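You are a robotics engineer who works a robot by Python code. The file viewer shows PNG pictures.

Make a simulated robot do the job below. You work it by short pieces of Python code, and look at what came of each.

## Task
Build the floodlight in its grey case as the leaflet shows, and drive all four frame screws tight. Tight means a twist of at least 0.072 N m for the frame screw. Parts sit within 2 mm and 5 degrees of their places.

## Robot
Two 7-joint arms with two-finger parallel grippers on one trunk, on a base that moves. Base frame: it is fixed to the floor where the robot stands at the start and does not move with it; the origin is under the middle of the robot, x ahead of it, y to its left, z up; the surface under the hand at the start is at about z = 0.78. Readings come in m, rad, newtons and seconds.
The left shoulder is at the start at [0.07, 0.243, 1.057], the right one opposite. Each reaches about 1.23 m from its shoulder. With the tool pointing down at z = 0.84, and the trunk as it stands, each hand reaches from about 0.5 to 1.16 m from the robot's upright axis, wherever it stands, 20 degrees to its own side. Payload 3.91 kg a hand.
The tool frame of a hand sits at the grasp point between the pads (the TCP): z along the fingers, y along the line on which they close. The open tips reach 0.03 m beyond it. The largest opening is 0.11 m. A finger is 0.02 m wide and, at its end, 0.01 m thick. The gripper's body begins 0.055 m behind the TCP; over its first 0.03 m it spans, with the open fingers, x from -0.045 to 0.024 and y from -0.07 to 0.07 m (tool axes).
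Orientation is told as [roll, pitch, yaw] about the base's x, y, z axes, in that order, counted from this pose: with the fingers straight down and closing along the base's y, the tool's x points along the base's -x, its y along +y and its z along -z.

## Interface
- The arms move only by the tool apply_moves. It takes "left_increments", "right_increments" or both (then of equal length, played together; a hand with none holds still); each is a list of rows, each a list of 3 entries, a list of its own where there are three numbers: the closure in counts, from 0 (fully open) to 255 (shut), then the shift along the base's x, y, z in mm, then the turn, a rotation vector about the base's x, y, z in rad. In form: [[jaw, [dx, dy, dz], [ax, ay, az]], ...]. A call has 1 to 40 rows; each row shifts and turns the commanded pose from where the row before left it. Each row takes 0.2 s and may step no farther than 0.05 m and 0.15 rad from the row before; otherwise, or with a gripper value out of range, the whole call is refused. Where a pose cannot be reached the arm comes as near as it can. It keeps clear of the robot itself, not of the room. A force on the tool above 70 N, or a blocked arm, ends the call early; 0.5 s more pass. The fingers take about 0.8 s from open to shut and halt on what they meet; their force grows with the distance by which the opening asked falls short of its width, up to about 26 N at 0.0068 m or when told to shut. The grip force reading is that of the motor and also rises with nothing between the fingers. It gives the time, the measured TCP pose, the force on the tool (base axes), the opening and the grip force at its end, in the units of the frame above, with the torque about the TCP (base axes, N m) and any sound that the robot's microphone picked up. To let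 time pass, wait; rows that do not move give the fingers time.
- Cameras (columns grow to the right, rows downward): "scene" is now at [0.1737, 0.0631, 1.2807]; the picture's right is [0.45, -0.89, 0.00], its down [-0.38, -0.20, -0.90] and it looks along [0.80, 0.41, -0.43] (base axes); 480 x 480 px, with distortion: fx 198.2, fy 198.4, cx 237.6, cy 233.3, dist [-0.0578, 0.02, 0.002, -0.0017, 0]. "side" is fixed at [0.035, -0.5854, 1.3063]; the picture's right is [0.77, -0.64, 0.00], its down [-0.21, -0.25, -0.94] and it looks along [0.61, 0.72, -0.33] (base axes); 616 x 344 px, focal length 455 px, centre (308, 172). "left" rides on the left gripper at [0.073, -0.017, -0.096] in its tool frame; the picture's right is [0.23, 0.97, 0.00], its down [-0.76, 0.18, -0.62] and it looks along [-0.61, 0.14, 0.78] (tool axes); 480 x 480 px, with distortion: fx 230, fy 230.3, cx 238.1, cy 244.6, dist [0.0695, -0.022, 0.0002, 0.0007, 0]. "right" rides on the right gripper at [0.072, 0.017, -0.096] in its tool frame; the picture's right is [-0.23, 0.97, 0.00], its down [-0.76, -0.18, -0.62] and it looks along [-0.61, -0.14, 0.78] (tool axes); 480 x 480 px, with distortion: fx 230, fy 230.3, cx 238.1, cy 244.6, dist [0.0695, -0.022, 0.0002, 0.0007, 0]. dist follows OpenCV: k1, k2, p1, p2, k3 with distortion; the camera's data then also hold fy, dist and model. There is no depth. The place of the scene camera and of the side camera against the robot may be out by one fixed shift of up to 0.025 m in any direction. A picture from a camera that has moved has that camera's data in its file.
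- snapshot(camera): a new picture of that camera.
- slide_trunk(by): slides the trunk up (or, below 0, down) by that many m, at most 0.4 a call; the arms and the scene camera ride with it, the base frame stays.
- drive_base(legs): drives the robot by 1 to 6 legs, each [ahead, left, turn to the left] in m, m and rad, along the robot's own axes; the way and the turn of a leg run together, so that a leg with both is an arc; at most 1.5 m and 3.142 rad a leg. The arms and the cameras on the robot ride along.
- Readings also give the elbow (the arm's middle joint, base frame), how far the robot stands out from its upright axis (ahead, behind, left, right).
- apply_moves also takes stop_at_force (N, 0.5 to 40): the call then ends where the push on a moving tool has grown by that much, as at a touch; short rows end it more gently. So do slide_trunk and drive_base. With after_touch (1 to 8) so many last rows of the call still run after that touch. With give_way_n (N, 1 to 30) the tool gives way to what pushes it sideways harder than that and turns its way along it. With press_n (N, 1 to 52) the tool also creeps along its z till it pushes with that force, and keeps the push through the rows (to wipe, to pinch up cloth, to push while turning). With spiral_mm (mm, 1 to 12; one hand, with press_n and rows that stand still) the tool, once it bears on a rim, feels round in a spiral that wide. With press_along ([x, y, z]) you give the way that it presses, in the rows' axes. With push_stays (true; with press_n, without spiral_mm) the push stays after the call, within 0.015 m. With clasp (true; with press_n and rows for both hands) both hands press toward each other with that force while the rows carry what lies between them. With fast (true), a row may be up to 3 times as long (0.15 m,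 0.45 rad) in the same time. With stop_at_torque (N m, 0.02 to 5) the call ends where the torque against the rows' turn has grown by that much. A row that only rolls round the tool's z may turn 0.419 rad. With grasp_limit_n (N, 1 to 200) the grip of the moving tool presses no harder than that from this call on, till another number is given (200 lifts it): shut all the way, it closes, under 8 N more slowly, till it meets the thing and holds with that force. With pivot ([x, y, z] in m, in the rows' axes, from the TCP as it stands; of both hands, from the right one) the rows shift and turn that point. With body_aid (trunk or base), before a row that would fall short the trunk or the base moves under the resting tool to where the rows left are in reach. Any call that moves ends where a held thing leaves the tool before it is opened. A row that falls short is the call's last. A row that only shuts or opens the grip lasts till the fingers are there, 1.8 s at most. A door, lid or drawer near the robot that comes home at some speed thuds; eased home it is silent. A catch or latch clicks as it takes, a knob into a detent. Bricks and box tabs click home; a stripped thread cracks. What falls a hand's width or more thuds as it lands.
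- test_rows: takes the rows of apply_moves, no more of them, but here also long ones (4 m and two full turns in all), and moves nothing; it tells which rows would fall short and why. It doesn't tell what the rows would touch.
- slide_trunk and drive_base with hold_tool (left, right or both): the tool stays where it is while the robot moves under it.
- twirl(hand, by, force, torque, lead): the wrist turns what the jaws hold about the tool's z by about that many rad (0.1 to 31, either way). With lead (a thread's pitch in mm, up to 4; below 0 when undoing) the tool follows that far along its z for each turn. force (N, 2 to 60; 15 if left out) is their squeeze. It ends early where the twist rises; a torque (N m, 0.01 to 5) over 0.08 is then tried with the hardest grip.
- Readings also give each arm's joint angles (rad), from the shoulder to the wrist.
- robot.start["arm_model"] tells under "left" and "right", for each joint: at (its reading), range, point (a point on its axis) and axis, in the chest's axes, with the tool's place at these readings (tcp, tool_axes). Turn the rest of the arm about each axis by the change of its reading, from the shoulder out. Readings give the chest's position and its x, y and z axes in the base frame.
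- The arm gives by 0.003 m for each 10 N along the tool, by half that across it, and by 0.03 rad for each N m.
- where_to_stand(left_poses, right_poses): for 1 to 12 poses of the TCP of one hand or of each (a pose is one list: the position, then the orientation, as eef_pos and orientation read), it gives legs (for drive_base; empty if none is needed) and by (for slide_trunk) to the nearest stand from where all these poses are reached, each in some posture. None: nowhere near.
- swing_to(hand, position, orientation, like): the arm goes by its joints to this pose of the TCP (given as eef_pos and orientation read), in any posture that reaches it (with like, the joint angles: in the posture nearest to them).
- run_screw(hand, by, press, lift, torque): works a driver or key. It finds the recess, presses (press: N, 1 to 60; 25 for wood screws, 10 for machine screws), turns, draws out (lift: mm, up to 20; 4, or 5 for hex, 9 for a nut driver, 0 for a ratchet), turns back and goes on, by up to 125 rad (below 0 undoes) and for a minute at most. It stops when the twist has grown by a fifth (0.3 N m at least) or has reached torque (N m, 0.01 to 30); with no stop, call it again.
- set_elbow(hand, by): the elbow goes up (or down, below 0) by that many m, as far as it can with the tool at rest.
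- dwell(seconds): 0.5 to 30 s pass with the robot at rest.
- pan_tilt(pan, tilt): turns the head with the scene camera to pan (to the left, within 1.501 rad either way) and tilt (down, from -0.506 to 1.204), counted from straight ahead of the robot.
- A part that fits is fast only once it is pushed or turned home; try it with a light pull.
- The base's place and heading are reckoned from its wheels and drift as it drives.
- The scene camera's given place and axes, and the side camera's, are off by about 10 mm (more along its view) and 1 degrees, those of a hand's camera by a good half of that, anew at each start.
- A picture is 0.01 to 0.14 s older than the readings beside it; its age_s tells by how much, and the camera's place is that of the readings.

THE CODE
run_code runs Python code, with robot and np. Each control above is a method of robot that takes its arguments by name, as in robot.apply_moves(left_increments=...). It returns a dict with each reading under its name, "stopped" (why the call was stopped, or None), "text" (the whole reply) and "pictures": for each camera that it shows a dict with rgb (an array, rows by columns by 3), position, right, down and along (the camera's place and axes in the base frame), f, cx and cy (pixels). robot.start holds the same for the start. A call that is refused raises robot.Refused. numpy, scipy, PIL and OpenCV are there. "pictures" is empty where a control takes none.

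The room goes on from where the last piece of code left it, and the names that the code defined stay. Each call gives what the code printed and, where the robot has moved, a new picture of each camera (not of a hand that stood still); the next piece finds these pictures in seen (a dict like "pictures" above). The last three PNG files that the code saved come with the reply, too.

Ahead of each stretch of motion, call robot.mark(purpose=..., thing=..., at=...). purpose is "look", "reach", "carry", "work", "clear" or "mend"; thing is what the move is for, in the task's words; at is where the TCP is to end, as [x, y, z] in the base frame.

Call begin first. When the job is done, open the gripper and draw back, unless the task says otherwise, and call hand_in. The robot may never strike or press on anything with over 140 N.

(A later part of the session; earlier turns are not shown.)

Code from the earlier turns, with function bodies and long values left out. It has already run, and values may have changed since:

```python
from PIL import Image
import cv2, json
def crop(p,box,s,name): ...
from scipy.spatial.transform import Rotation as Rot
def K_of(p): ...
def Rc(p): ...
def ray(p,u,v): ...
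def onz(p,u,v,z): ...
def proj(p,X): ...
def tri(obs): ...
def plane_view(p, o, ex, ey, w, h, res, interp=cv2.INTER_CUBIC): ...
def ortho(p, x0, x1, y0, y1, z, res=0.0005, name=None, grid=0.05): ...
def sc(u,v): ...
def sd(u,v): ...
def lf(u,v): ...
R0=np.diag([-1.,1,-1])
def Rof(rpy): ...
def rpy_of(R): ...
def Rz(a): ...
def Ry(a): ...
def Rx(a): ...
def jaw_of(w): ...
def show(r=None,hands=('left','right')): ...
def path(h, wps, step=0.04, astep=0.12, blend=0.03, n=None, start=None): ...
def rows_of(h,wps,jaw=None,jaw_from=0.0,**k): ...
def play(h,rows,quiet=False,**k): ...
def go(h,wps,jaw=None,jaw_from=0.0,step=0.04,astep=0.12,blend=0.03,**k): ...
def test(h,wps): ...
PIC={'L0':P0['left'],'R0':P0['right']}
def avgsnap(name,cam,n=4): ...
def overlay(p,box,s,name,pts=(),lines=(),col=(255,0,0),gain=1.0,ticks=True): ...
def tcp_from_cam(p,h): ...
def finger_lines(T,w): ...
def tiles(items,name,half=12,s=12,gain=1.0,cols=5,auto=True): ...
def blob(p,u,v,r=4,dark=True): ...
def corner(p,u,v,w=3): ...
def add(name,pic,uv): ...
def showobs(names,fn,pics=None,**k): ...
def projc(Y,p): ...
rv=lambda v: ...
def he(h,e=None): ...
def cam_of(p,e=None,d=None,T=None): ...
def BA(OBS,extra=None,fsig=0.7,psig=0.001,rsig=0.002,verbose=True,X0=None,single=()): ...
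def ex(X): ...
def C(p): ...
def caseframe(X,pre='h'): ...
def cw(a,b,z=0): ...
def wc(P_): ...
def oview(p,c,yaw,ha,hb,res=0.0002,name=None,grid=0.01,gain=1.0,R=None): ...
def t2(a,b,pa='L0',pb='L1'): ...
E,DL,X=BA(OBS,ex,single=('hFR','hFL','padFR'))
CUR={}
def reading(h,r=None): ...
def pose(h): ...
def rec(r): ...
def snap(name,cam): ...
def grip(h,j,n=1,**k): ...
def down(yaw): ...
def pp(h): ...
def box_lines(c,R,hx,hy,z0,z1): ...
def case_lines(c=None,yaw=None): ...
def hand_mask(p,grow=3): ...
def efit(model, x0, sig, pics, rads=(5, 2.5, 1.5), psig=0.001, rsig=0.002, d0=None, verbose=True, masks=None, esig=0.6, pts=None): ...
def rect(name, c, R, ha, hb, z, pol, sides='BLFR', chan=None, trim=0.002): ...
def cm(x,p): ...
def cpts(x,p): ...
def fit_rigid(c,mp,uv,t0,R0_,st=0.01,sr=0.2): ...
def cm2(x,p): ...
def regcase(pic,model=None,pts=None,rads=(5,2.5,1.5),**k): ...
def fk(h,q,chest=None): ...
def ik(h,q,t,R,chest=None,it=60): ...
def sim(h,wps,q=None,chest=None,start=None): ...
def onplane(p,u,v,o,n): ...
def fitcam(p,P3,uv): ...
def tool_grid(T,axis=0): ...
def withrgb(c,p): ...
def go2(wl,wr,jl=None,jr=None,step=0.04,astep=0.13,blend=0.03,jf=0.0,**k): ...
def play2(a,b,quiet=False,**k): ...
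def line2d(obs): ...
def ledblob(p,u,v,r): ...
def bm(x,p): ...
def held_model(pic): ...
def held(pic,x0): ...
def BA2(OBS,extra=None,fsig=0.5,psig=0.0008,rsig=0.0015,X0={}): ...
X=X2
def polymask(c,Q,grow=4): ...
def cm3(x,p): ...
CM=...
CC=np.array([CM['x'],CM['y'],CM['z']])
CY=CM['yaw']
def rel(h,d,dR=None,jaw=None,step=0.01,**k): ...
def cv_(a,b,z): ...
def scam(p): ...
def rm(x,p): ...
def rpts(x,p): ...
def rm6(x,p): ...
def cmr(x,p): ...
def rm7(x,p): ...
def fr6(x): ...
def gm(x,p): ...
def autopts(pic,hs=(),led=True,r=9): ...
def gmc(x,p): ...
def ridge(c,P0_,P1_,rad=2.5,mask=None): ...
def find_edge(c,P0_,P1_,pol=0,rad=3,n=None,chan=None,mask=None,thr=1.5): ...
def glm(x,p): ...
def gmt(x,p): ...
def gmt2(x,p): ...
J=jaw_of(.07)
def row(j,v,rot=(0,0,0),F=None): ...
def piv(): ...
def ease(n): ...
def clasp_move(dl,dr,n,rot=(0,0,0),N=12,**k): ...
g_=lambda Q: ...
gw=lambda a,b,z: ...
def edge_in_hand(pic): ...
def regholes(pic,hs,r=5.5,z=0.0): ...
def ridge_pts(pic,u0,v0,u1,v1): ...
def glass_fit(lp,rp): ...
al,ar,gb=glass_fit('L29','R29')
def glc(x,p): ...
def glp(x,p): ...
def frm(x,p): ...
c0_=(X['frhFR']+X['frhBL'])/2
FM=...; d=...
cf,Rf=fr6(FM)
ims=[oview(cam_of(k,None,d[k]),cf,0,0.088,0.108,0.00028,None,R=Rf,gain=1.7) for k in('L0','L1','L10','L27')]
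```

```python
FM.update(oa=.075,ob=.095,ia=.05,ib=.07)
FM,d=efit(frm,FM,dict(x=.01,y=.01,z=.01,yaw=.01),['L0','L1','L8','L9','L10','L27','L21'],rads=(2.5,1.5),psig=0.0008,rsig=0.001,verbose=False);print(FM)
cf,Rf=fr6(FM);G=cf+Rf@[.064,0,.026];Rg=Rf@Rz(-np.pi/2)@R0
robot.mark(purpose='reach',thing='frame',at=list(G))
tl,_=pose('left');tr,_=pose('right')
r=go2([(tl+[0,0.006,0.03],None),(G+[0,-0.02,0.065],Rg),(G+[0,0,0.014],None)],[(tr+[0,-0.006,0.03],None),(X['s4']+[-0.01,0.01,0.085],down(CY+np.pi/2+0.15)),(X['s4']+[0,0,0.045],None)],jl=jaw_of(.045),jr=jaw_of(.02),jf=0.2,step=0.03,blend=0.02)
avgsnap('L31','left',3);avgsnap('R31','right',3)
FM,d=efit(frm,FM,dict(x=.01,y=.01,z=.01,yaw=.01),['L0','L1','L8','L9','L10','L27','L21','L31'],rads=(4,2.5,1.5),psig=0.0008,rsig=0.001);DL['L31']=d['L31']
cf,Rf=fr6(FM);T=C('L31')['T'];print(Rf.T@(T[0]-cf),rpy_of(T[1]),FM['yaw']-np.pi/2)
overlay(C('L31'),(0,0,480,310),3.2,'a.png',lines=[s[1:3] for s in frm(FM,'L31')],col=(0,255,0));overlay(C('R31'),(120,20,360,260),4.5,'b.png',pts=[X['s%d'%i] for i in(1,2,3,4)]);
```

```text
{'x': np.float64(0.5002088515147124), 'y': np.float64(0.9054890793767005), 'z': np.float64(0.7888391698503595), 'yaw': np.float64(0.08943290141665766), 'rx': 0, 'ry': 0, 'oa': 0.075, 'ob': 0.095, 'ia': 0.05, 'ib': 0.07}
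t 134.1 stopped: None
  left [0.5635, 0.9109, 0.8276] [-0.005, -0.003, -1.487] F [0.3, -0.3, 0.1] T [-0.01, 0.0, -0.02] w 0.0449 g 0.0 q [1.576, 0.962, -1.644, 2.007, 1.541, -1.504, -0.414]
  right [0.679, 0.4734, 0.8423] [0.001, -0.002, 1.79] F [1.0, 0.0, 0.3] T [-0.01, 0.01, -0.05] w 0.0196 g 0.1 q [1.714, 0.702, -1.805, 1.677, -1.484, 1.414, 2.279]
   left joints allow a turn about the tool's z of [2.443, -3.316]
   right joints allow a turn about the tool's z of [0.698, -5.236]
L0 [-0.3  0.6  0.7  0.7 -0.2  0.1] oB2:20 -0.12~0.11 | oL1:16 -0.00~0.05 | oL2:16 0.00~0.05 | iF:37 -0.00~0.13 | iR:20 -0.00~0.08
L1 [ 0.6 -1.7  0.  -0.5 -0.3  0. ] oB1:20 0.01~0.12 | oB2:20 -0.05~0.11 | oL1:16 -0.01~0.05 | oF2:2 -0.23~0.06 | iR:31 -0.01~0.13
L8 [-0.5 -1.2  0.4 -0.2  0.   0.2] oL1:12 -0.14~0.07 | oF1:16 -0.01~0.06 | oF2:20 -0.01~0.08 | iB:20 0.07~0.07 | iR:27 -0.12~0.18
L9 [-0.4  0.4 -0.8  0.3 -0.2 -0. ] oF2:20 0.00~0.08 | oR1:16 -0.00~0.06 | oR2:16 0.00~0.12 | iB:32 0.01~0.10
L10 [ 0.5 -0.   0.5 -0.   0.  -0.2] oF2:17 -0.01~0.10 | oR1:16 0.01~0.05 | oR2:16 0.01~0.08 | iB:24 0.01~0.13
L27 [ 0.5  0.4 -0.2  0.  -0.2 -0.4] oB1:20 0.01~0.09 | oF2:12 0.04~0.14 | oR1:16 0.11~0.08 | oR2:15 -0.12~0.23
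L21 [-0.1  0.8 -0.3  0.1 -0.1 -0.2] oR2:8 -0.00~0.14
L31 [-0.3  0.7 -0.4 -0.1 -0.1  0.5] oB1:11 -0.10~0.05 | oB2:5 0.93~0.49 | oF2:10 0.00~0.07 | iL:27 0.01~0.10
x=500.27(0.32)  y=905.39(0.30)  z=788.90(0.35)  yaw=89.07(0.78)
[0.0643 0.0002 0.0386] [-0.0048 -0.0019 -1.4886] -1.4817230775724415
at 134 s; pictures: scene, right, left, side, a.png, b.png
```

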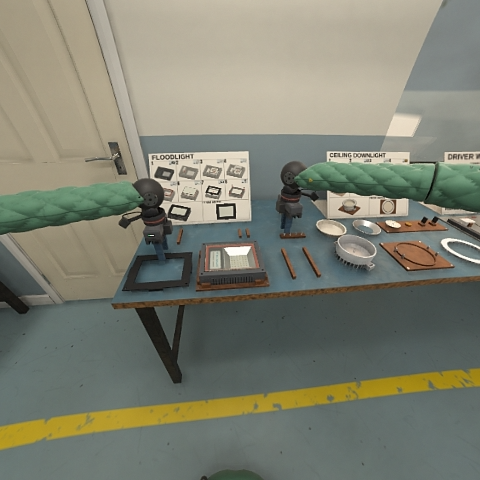

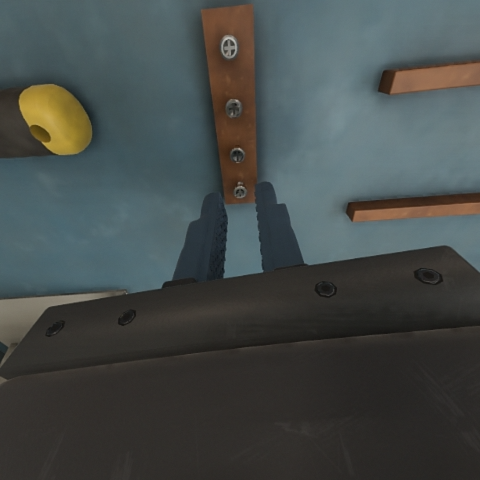

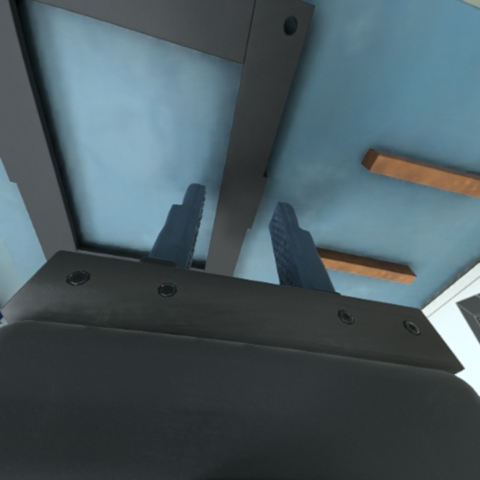

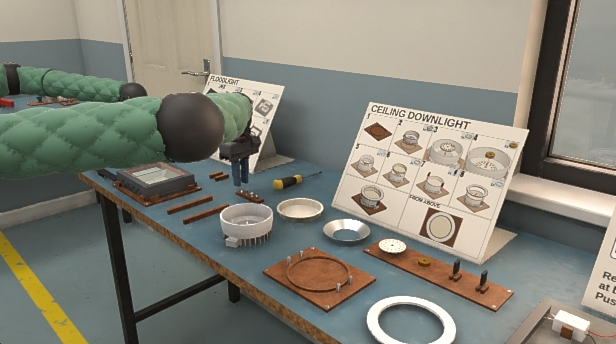

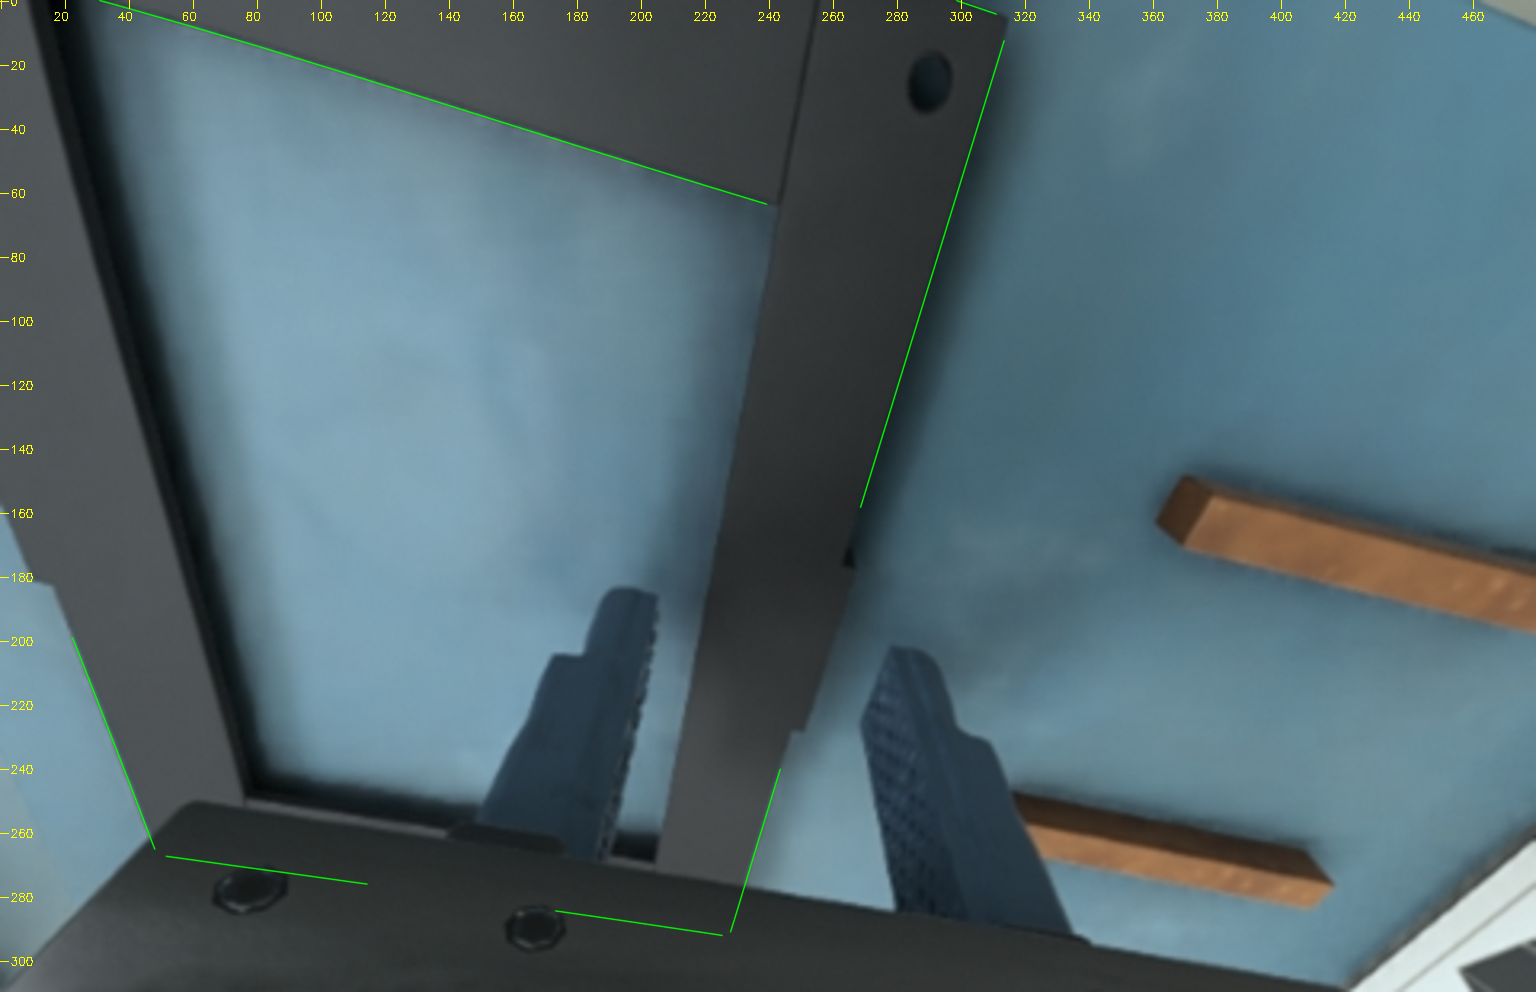

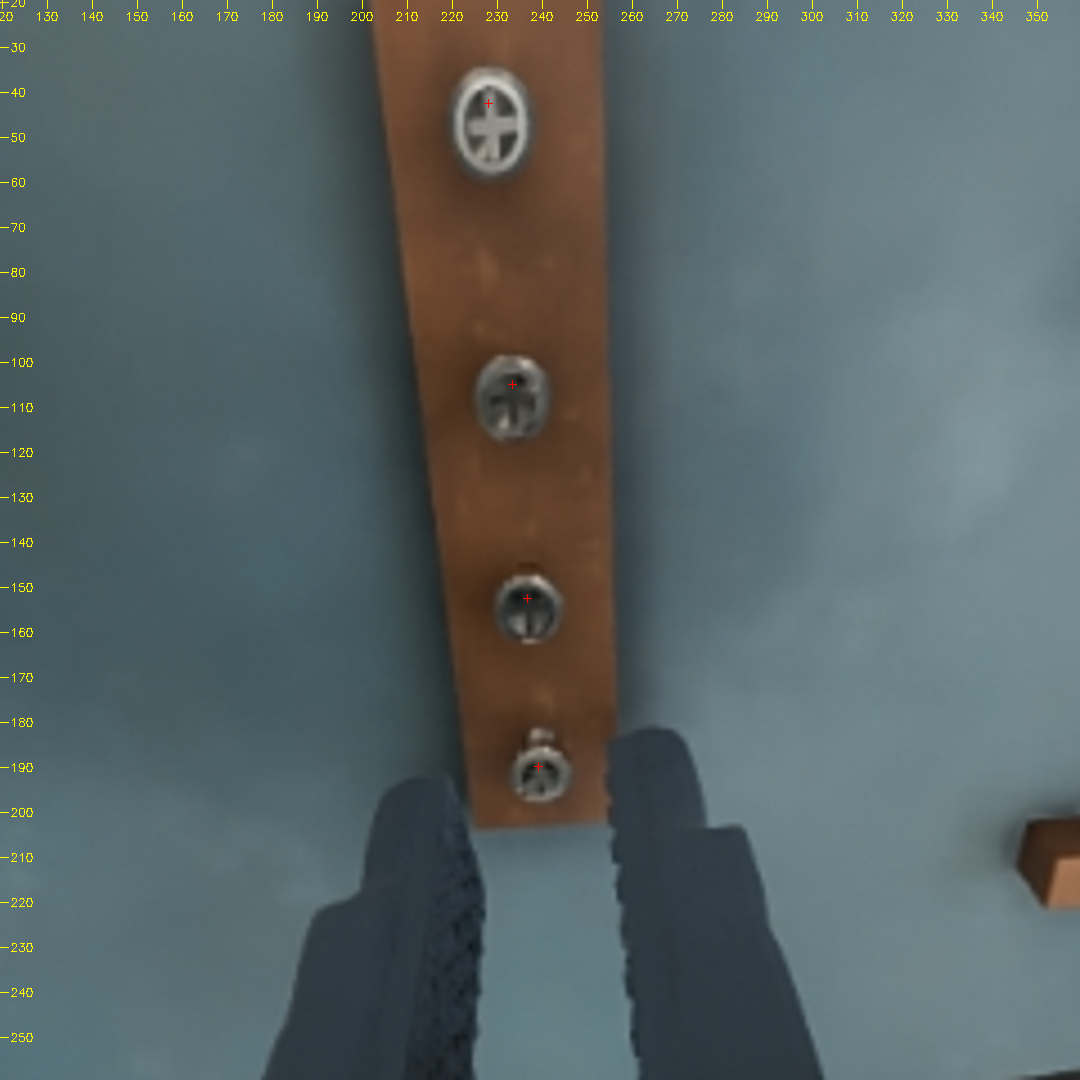

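```python
CUR['left']=C('L31')['T']
G=cf+Rf@[.064,0,.0256];Rg=Rf@Rz(-np.pi/2)@R0
r=go('left',[(G,Rg)],step=0.006)
r=grip('left',255)
avgsnap('L32','left',2)
def frh(pic):
    T=cam_of(pic)['T']
    def m(x,p):
        R=T[1]@rv([x['rx'],x['ry'],x['rz']])@R0@Rz(np.pi/2);c=T[0]+T[1]@[x['x'],x['y'],x['z']]-R@[.064,0,0];o=[]
        for s in rect('o',c,R,.075,.095,0,0,'BLF'): o+=[(s[0]+'1',s[1],s[1]+(s[2]-s[1])*.33,0),(s[0]+'2',s[1]+(s[2]-s[1])*.67,s[2],0)]
        return o+rect('i',c,R,.05,.07,0,1,'BL')+[('tabF',c+R@[-.078,.018,0],c+R@[-.078,-.018,0],0)]
    return m
if 0.024<r['left_width']<0.03:
    robot.mark(purpose='carry',thing='frame',at=list(cw(.064,0,.03)))
    r=rel('left',[0,0,0.068],step=0.02)
    avgsnap('L33','left',2)
    for k in('L32','L33'): FH,_=efit(frh(k),dict(x=0,y=0,z=.0256,rx=0,ry=0,rz=0),dict(x=.002,y=.0005,z=.001,rx=.03,ry=.01,rz=.005),[k],psig=None,d0={k:np.zeros(6)},rads=(3,2,1.5))
    overlay(cam_of('L33'),(0,0,480,310),3.2,'a.png',lines=[s[1:3] for s in frh('L33')(FH,0)],col=(0,255,0))
    if abs(FH['rx'])<0.03 and not r['stopped']:
        r=go('left',[(cw(.064,0,.054),down(CY-np.pi/2)),(cw(.064,0,.042),None)],step=0.03,blend=0.01);pp('left')
        avgsnap('L34','left',3);overlay(cam_of('L34'),(0,0,480,310),3.2,'b.png',gain=1.3)
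```

```text
t 135.9 stopped: None
  left [0.5616, 0.9107, 0.8165] [0.003, 0.006, -1.478] F [0.7, 0.3, 0.2] T [0.02, -0.03, 0.0] w 0.0449 g 0.0 q [1.56, 0.962, -1.649, 2.012, 1.515, -1.494, -0.396]
   left joints allow a turn about the tool's z of [2.443, -3.316]
t 136.9 stopped: None
  left [0.5615, 0.9111, 0.8169] [0.003, 0.004, -1.478] F [-0.7, 1.2, -0.3] T [-0.01, -0.09, -0.01] w 0.0276 g 26.0 q [1.56, 0.962, -1.649, 2.012, 1.517, -1.494, -0.398]
   left_mean force [-0.1, 0.29, 0.08]
   right_mean force [-0.11, -0.17, 0.13]
   left joints allow a turn about the tool's z of [2.443, -3.316]
t 138.7 stopped: None
  left [0.5631, 0.9109, 0.8852] [0.005, 0.004, -1.478] F [0.1, -0.2, -1.7] T [0.02, -0.09, 0.02] w 0.0276 g 25.8 q [1.641, 0.965, -1.613, 2.018, 1.6, -1.566, -0.4]
   left joints allow a turn about the tool's z of [2.443, -3.316]
L32 [ 0.  0.  0.  0. -0.  0.] oB1:7 0.13~0.09 | oB2:20 -0.06~0.42 | oF2:9 0.01~0.04 | iB:16 0.02~0.19 | iL:26 0.00~0.09
x=-0.69(0.09)  y=-0.24(0.10)  z=26.46(0.48)  rx=-2.85(5.28)  ry=-6.60(6.38)  rz=1.39(1.29)
L33 [ 0.  0.  0.  0. -0.  0.] oB1:8 -0.12~0.05 | oB2:20 0.01~0.11 | oF2:9 -0.03~0.08 | iB:16 0.00~0.09 | iL:26 -0.00~0.08
x=-0.64(0.09)  y=-0.09(0.09)  z=26.64(0.45)  rx=1.44(5.10)  ry=0.04(6.10)  rz=1.42(1.25)
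t 141.7 stopped: None
  left [0.5817, 0.6844, 0.8713] [0.004, 0.001, -1.494] F [-0.4, 0.2, -0.3] T [-0.01, -0.11, 0.04] w 0.0276 g 25.6 q [1.627, 0.564, -1.613, 1.874, 1.599, -1.539, -0.157]
   left joints allow a turn about the tool's z of [2.793, -3.142]
  cam-TCP left [0.5804 0.6833 0.8719] [ 0.0028 -0.0002 -1.4932]
at 142 s; pictures: scene, left, side, a.png, b.png
```

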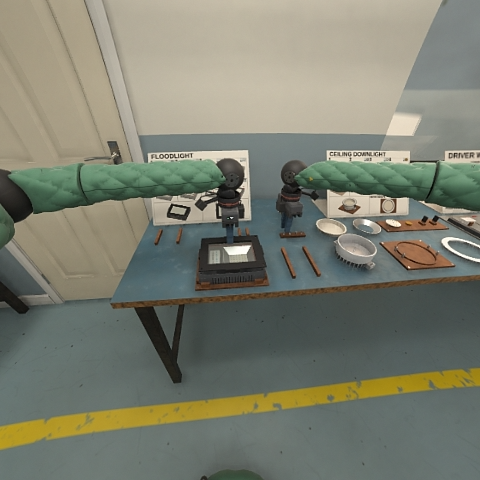

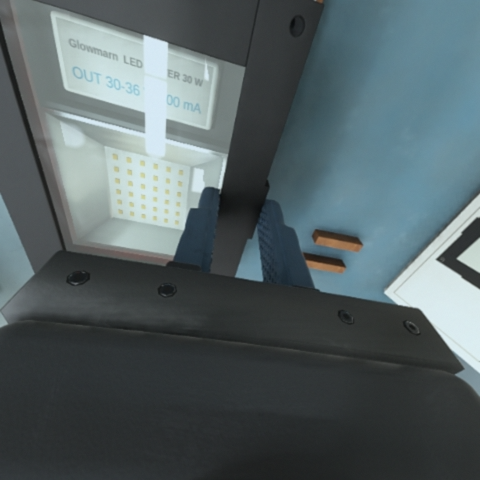

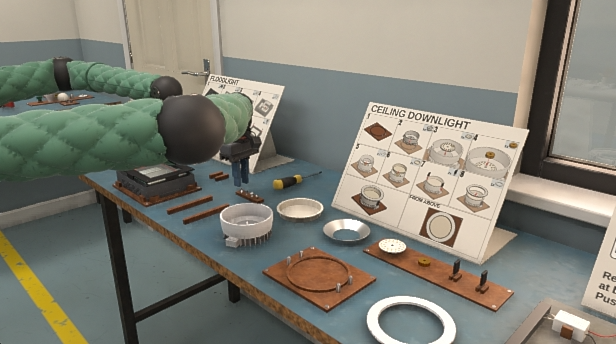

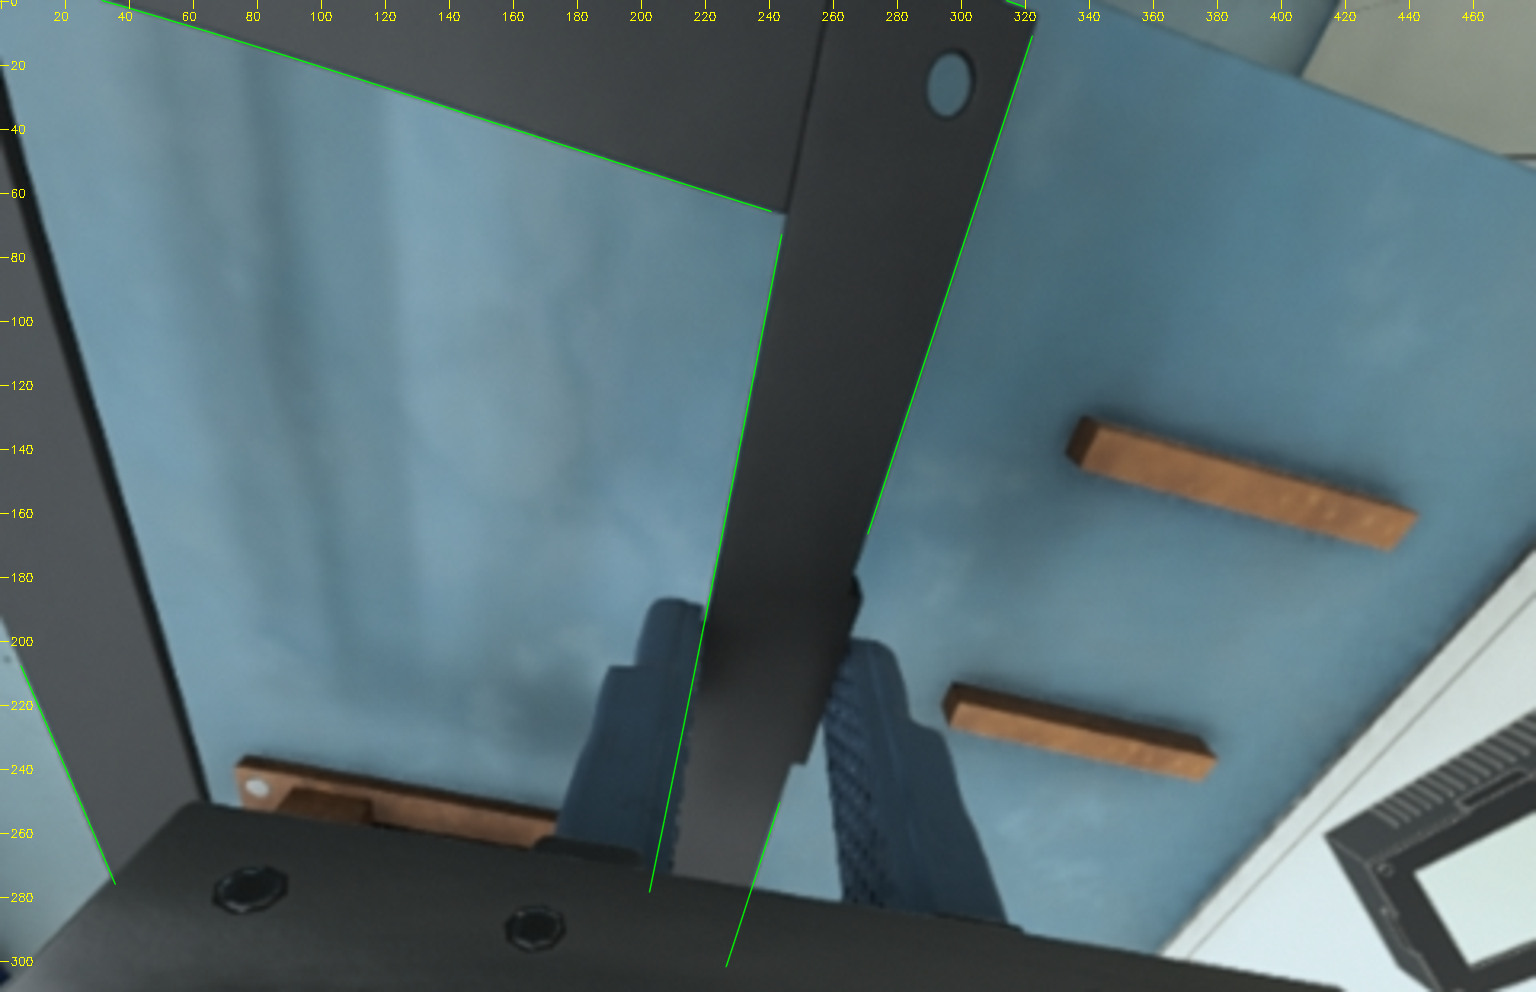

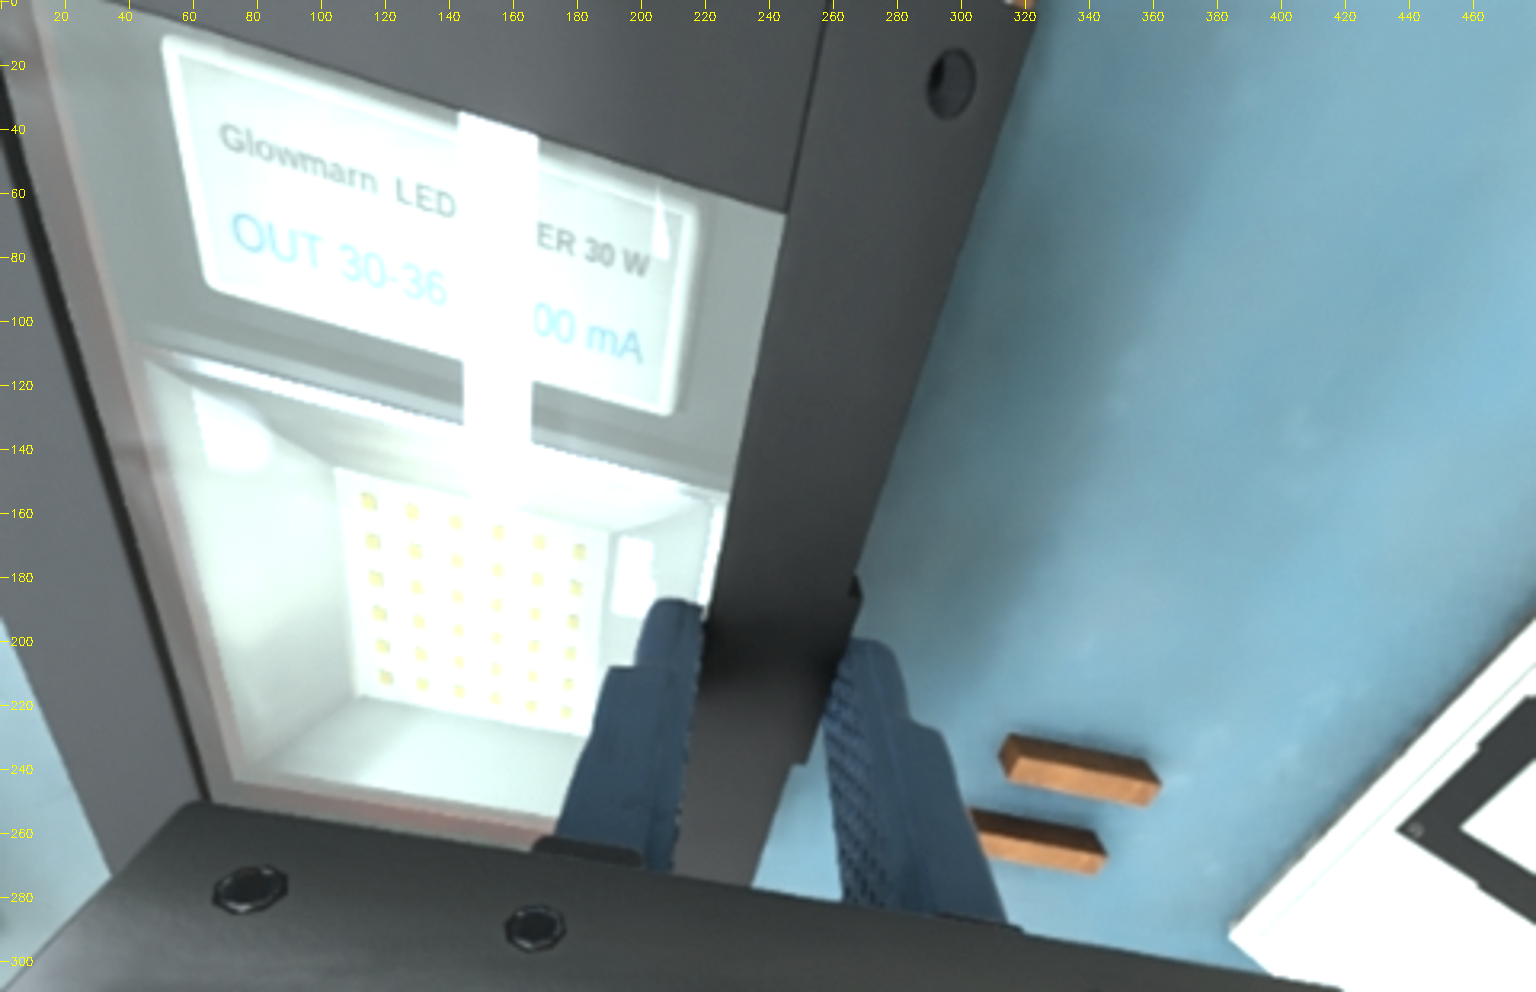

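```python
def track(ref,pic,Q,half=0.006,srch=0.004,res=0.0002,chan=(1,0,-1)):
    f=lambda c,h:plane_view(c,Q+Rz(CY)@[h,h,0],-Rz(CY)[:,1],-Rz(CY)[:,0],2*h,2*h,res).astype('f4')@np.array(chan,'f4')
    A=f(C(ref),half);B=f(C(pic),half+srch);m=cv2.matchTemplate(B,A,cv2.TM_CCOEFF_NORMED);j,i=np.unravel_index(m.argmax(),m.shape)
    if not(0<i<m.shape[1]-1 and 0<j<m.shape[0]-1): return None,0
    sp=lambda a,b,c:(a-c)/(2*(a-2*b+c))
    di=(i+sp(*m[j,i-1:i+2]))*res-srch;dj=(j+sp(*m[j-1:j+2,i]))*res-srch
    return tuple(proj(C(pic),Q+Rz(CY)@[-dj,-di,0])[0]),m.max()
FEAT=[(cw(sa*.018,-.025+sb*.018,-.0227),.0075,(1,0,-1)) for sa in(1,-1) for sb in(1,-1)]+[(cw(-.026,.056,-.0083),.006,(1,1,1)),(cw(.026,.056,-.0083),.006,(1,1,1)),(cw(-.026,.043,-.0083),.006,(1,0,-1)),(cw(.026,.043,-.0083),.006,(1,0,-1))]
def regtrack(pic,ref='L17',feat=None,extra=()):
    o=list(extra)
    for i,(Q,h,ch) in enumerate(feat or FEAT):
        uv,s=track(ref,pic,Q,h,chan=ch)
        if s>0.75: o.append(('f%d'%i,Q,uv))
    regcase(pic,lambda x,p:[],pts=lambda x,p:o,rads=(1,))
def frame_now(pic):
    regtrack(pic)
    x,_=efit(frh(pic),FH,dict(x=.002,y=.0005,z=.0005,rx=.03,ry=.005,rz=.005),[pic],psig=None,d0={pic:np.zeros(6)},rads=(1.5,))
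    T=C(pic)['T'];R=T[1]@rv([x['rx'],x['ry'],x['rz']])@R0@Rz(np.pi/2);c=T[0]+T[1]@[x['x'],x['y'],x['z']]-R@[.064,0,0]
    e=Rot.from_matrix(Rz(-CY)@R).as_rotvec();print('frame',(wc(c)*1000).round(2),e);return wc(c),e
fo,fe=frame_now('L34')
```

```text
L34 [ 0.6  1.5 -0.9 -0.1 -0.6 -0. ] f0 [-0.  0.] | f1 [-0.   0.1] | f2 [ 0.1 -0. ] | f3 [0.1 0. ] | f4 [ 0.1 -0. ] | f5 [-0.1  0.1] | f6 [-0.  -0.1] | f7 [ 0.  -0.1]

TCP in case [66.   -1.38 41.49] [ 0.0034 -0.0004 -1.4932] yaw-CY -1.5634
L34 [-0.  0. -0. -0. -0.  0.] oB1:8 -0.10~0.06 | oB2:20 0.01~0.13 | oF2:9 0.03~0.08 | iB:16 -0.01~0.07 | iL:25 -0.01~0.17
x=-0.69(0.08)  y=-0.08(0.09)  z=26.61(0.35)  rx=1.40(3.69)  ry=1.36(4.14)  rz=1.97(1.19)
frame [ 2.02 -2.43 14.75] [ 0.001  -0.002   0.0054]
at 142 s; pictures: none, as the robot has not moved
```

```python
def frame_corr(fo,fe,dz):
    return [row(255,cv_(-fo[0]*1000,-fo[1]*1000-fe[2]*64,dz)*1000/2,[0,0,-fe[2]/2])]*2
r=play('left',frame_corr(fo,fe,-2.8))
avgsnap('L35','left',2);fo,fe=frame_now('L35')
if max(abs(fo[0]),abs(fo[1]))<0.0012:
    r=play('left',frame_corr(fo,fe,-0.6)+[row(255,[0,0,-1.2])]*9,stop_at_force=3)
    avgsnap('L36','left',2);fo,fe=frame_now('L36')
    overlay(cam_of('L36'),(0,0,480,310),3.2,'b.png',gain=1.3)
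overlay(snap('D','side'),(100,140,220,210),10,'a.png');
```

```text
t 142.6 stopped: None
  left [0.5774, 0.6878, 0.87] [-0.004, -0.001, -1.502] F [0.1, 1.0, -2.2] T [0.02, -0.11, -0.01] w 0.0276 g 26.0 q [1.623, 0.567, -1.613, 1.878, 1.602, -1.541, -0.166]
   left joints allow a turn about the tool's z of [2.793, -3.142]
L35 [ 0.7 -0.1 -0.4 -0.3 -0.6  0.9] f0 [0.1 0. ] | f1 [0.1 0.1] | f2 [ 0.1 -0. ] | f3 [0.  0.1] | f4 [ 0. -0.] | f5 [-0.1  0.1] | f6 [ 0.1 -0.1] | f7 [-0.1 -0.1]

TCP in case [64.06  1.16 38.94] [-0.004   0.0017 -1.5025] yaw-CY -1.5727
L35 [-0. -0. -0.  0.  0. -0.] oB1:8 -0.06~0.14 | oB2:20 0.03~0.22 | oF2:9 0.03~0.08 | iB:16 -0.00~0.14 | iL:25 -0.04~0.13
x=-0.59(0.08)  y=0.00(0.09)  z=26.58(0.35)  rx=1.62(3.73)  ry=-0.71(4.15)  rz=0.60(1.19)
frame [-0.04  0.78 12.72] [ 0.001   0.0056 -0.0025]
t 145.1 stopped: stopped in row 10 (left hand): the force on the tool changed by as much as was asked; the commanded pose now lies on the row's line, as far along as the tool got
  left [0.5776, 0.6847, 0.8613] [-0.004, -0.001, -1.502] F [0.3, 0.3, -1.3] T [-0.01, -0.11, -0.01] w 0.0276 g 25.9 q [1.614, 0.567, -1.616, 1.878, 1.592, -1.536, -0.166]
   left joints allow a turn about the tool's z of [2.793, -3.142]
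   stopped in row 10 (left hand) the force on the tool changed by as much as was asked; the commanded pose now lies on the row's line, as far along as the tool got
L36 [ 1.1  1.3  0.5 -0.3 -0.2  1.5] f0 [ 0. -0.] | f1 [0. 0.] | f2 [0. 0.] | f3 [0.  0.1] | f4 [0. 0.] | f5 [-0.1  0.1] | f6 [-0. -0.] | f7 [ 0.  -0.2]

TCP in case [63.84  0.49 31.64] [-0.0022  0.0016 -1.5027] yaw-CY -1.5729
L36 [-0. -0.  0.  0.  0. -0.] oB1:1 0.08~0.00 | oB2:14 -0.22~0.45 | oF2:9 0.02~0.07 | iB:16 0.07~0.09 | iL:25 -0.04~0.13
x=-0.60(0.09)  y=-0.05(0.10)  z=26.92(0.40)  rx=3.22(3.87)  ry=-2.07(4.38)  rz=0.65(1.41)
frame [-0.27  0.11  5.06] [-0.0004  0.0055 -0.0028]
at 145 s; pictures: scene, left, side, b.png, a.png
```

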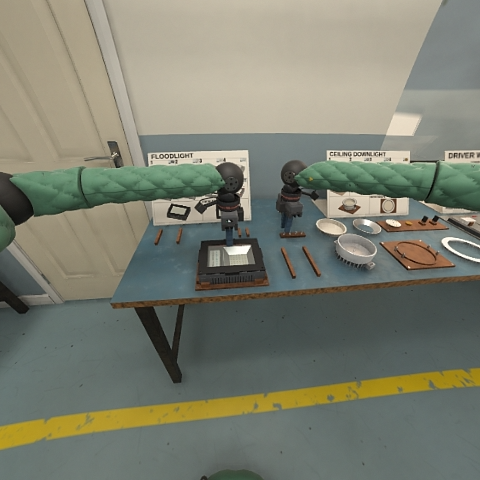

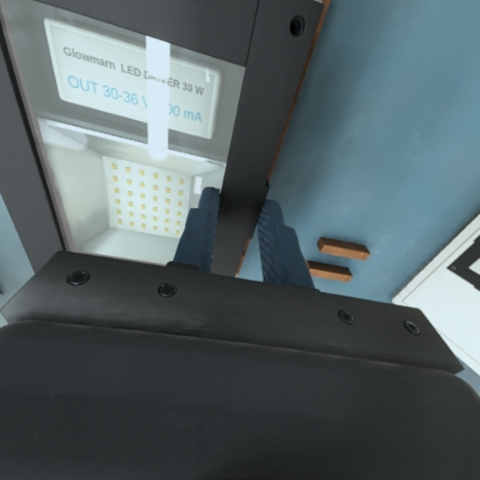

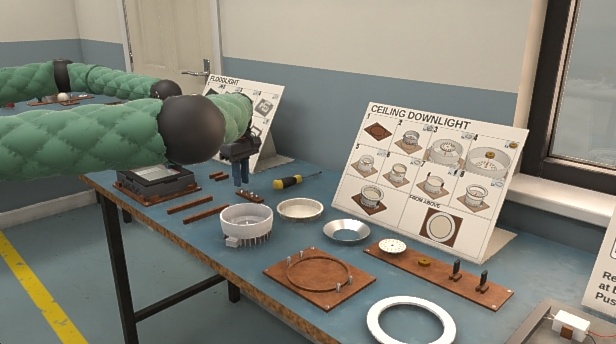

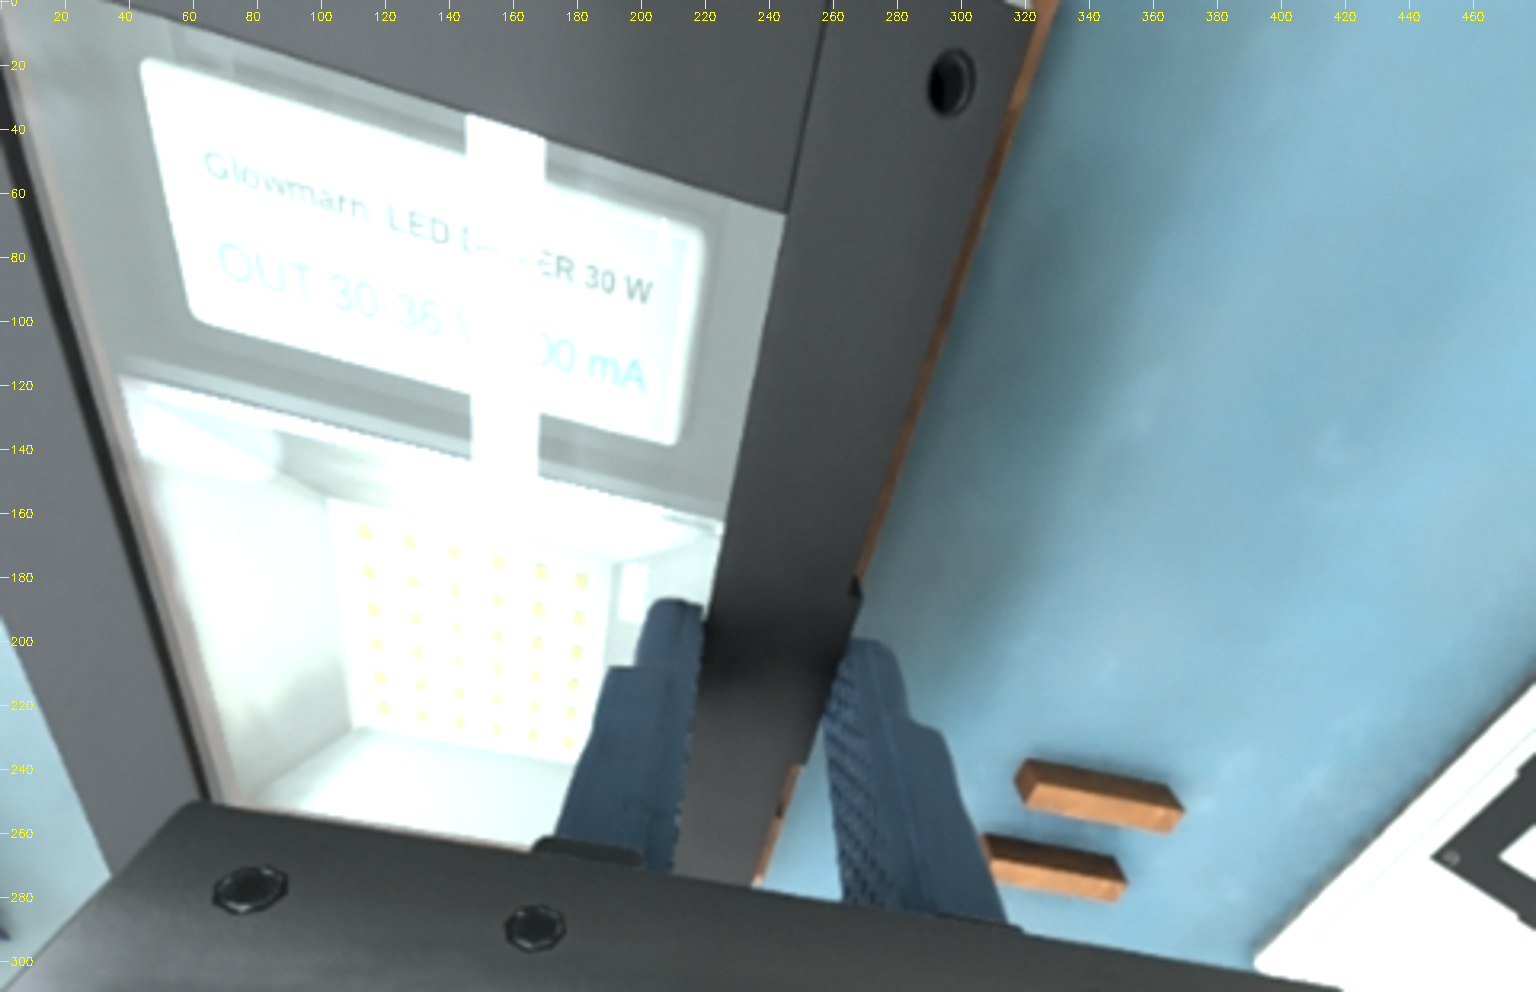

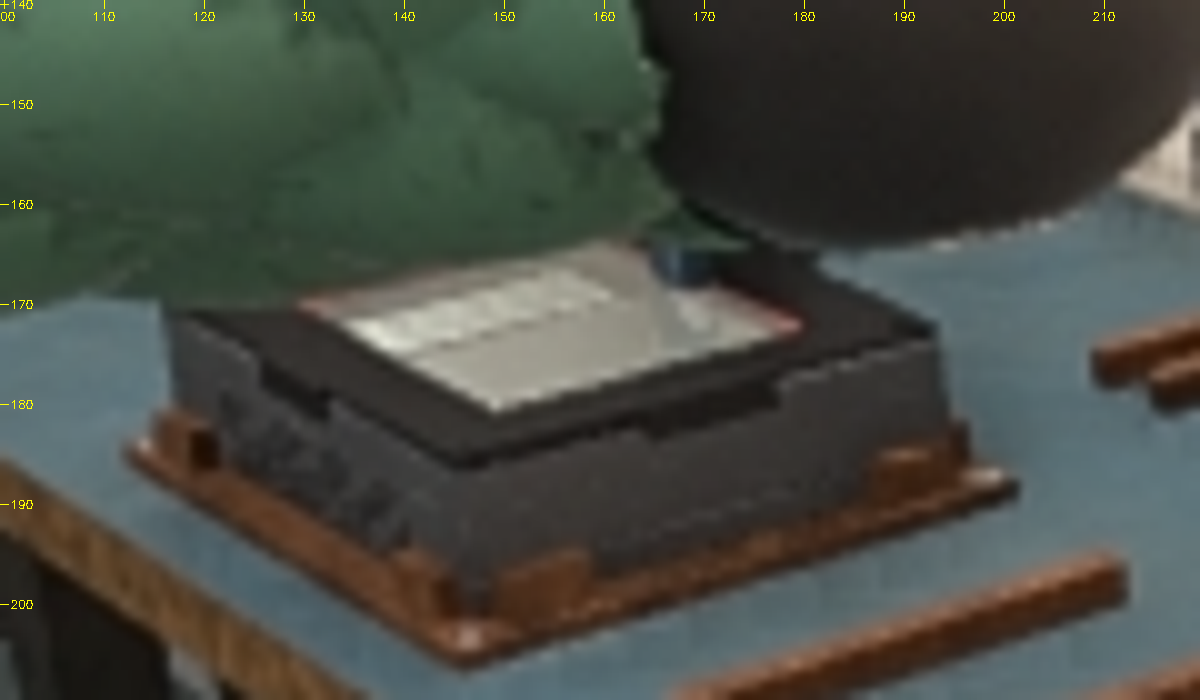

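```python
robot.mark(purpose='clear',thing='frame',at=[0.52,0.90,0.95])
r=grip('left',jaw_of(.04))
t,R=pose('left');Rpark=Rz(CY)@Rx(-0.45)@Rz(-np.pi/2)@R0
r=go('left',[(t+[0,0,0.04],None),([0.52,0.90,0.95],Rpark)],jaw=jaw_of(.075),jaw_from=0.3)
avgsnap('L37','left',3);avgsnap('R32','right',3)
SH=[(228.6,47.0),(233.3,108.0),(237.0,155.0),(239.5,191.7)]
for i,uv in enumerate(SH): print(onz(C('R32'),*uv,0.7974),X['s%d'%(i+1)])
print('s4 tri',tri([(C('R31'),*SH[3]),(C('R22'),288,57.8),(C('R25'),282.8,42.8),(C('R6'),99.8,92.6),(C('L3'),355.3,147.4)]))
print('holder corner',tri([(C('R31'),225,203.7),(C('R22'),262,103),(C('R6'),104.3,112.3),(C('L3'),326.6,154.8)]))
overlay(C('L37'),(60,20,420,290),4.2,'a.png',gain=1.5,pts=[cw(sa*CM['ha'],sb*CM['hb'],.004) for sa in(1,-1) for sb in(1,-1)])
tiles([('R32',*uv) for uv in SH],'b.png',half=15,s=12,cols=4)
```

```text
t 145.6 stopped: None
  left [0.5776, 0.6842, 0.8613] [-0.004, 0.001, -1.502] F [0.1, -0.1, 1.8] T [0.06, 0.05, -0.01] w 0.0408 g 0.1 q [1.614, 0.565, -1.616, 1.876, 1.592, -1.538, -0.164]
   left_mean force [0.23, 0.36, 0.39]
   right_mean force [-0.35, -0.17, 0.12]
   left joints allow a turn about the tool's z of [2.793, -3.142]
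t 148.5 stopped: None
  left [0.5186, 0.8994, 0.9531] [-0.002, -0.455, -1.497] F [0.0, -0.8, -1.2] T [0.01, 0.02, 0.0] w 0.0754 g 0.1 q [1.548, 1.126, -1.391, 2.114, 1.85, -1.304, -0.494]
   left joints allow a turn about the tool's z of [2.443, -3.491]
[0.6854 0.4029 0.7974] [0.6851 0.4016 0.7978]
[0.6837 0.4267 0.7974] [0.6831 0.4255 0.7974]
[0.682  0.4508 0.7974] [0.6817 0.4494 0.7974]
[0.6805 0.4747 0.7974] [0.6803 0.4735 0.7971]
s4 tri (array([0.68  , 0.4738, 0.7977]), [array([ 0.1, -1.1]), array([ 0.6, -0.4]), array([-2.1,  0.8]), array([0.2, 0.6]), array([0.5, 0.8])])
holder corner (array([0.6906, 0.489 , 0.7871]), [array([ 0.5, -0.4]), array([0.3, 0. ]), array([-0.4,  0.2]), array([-0.3,  0.1])])
at 148 s; pictures: scene, left, side, a.png, b.png
```

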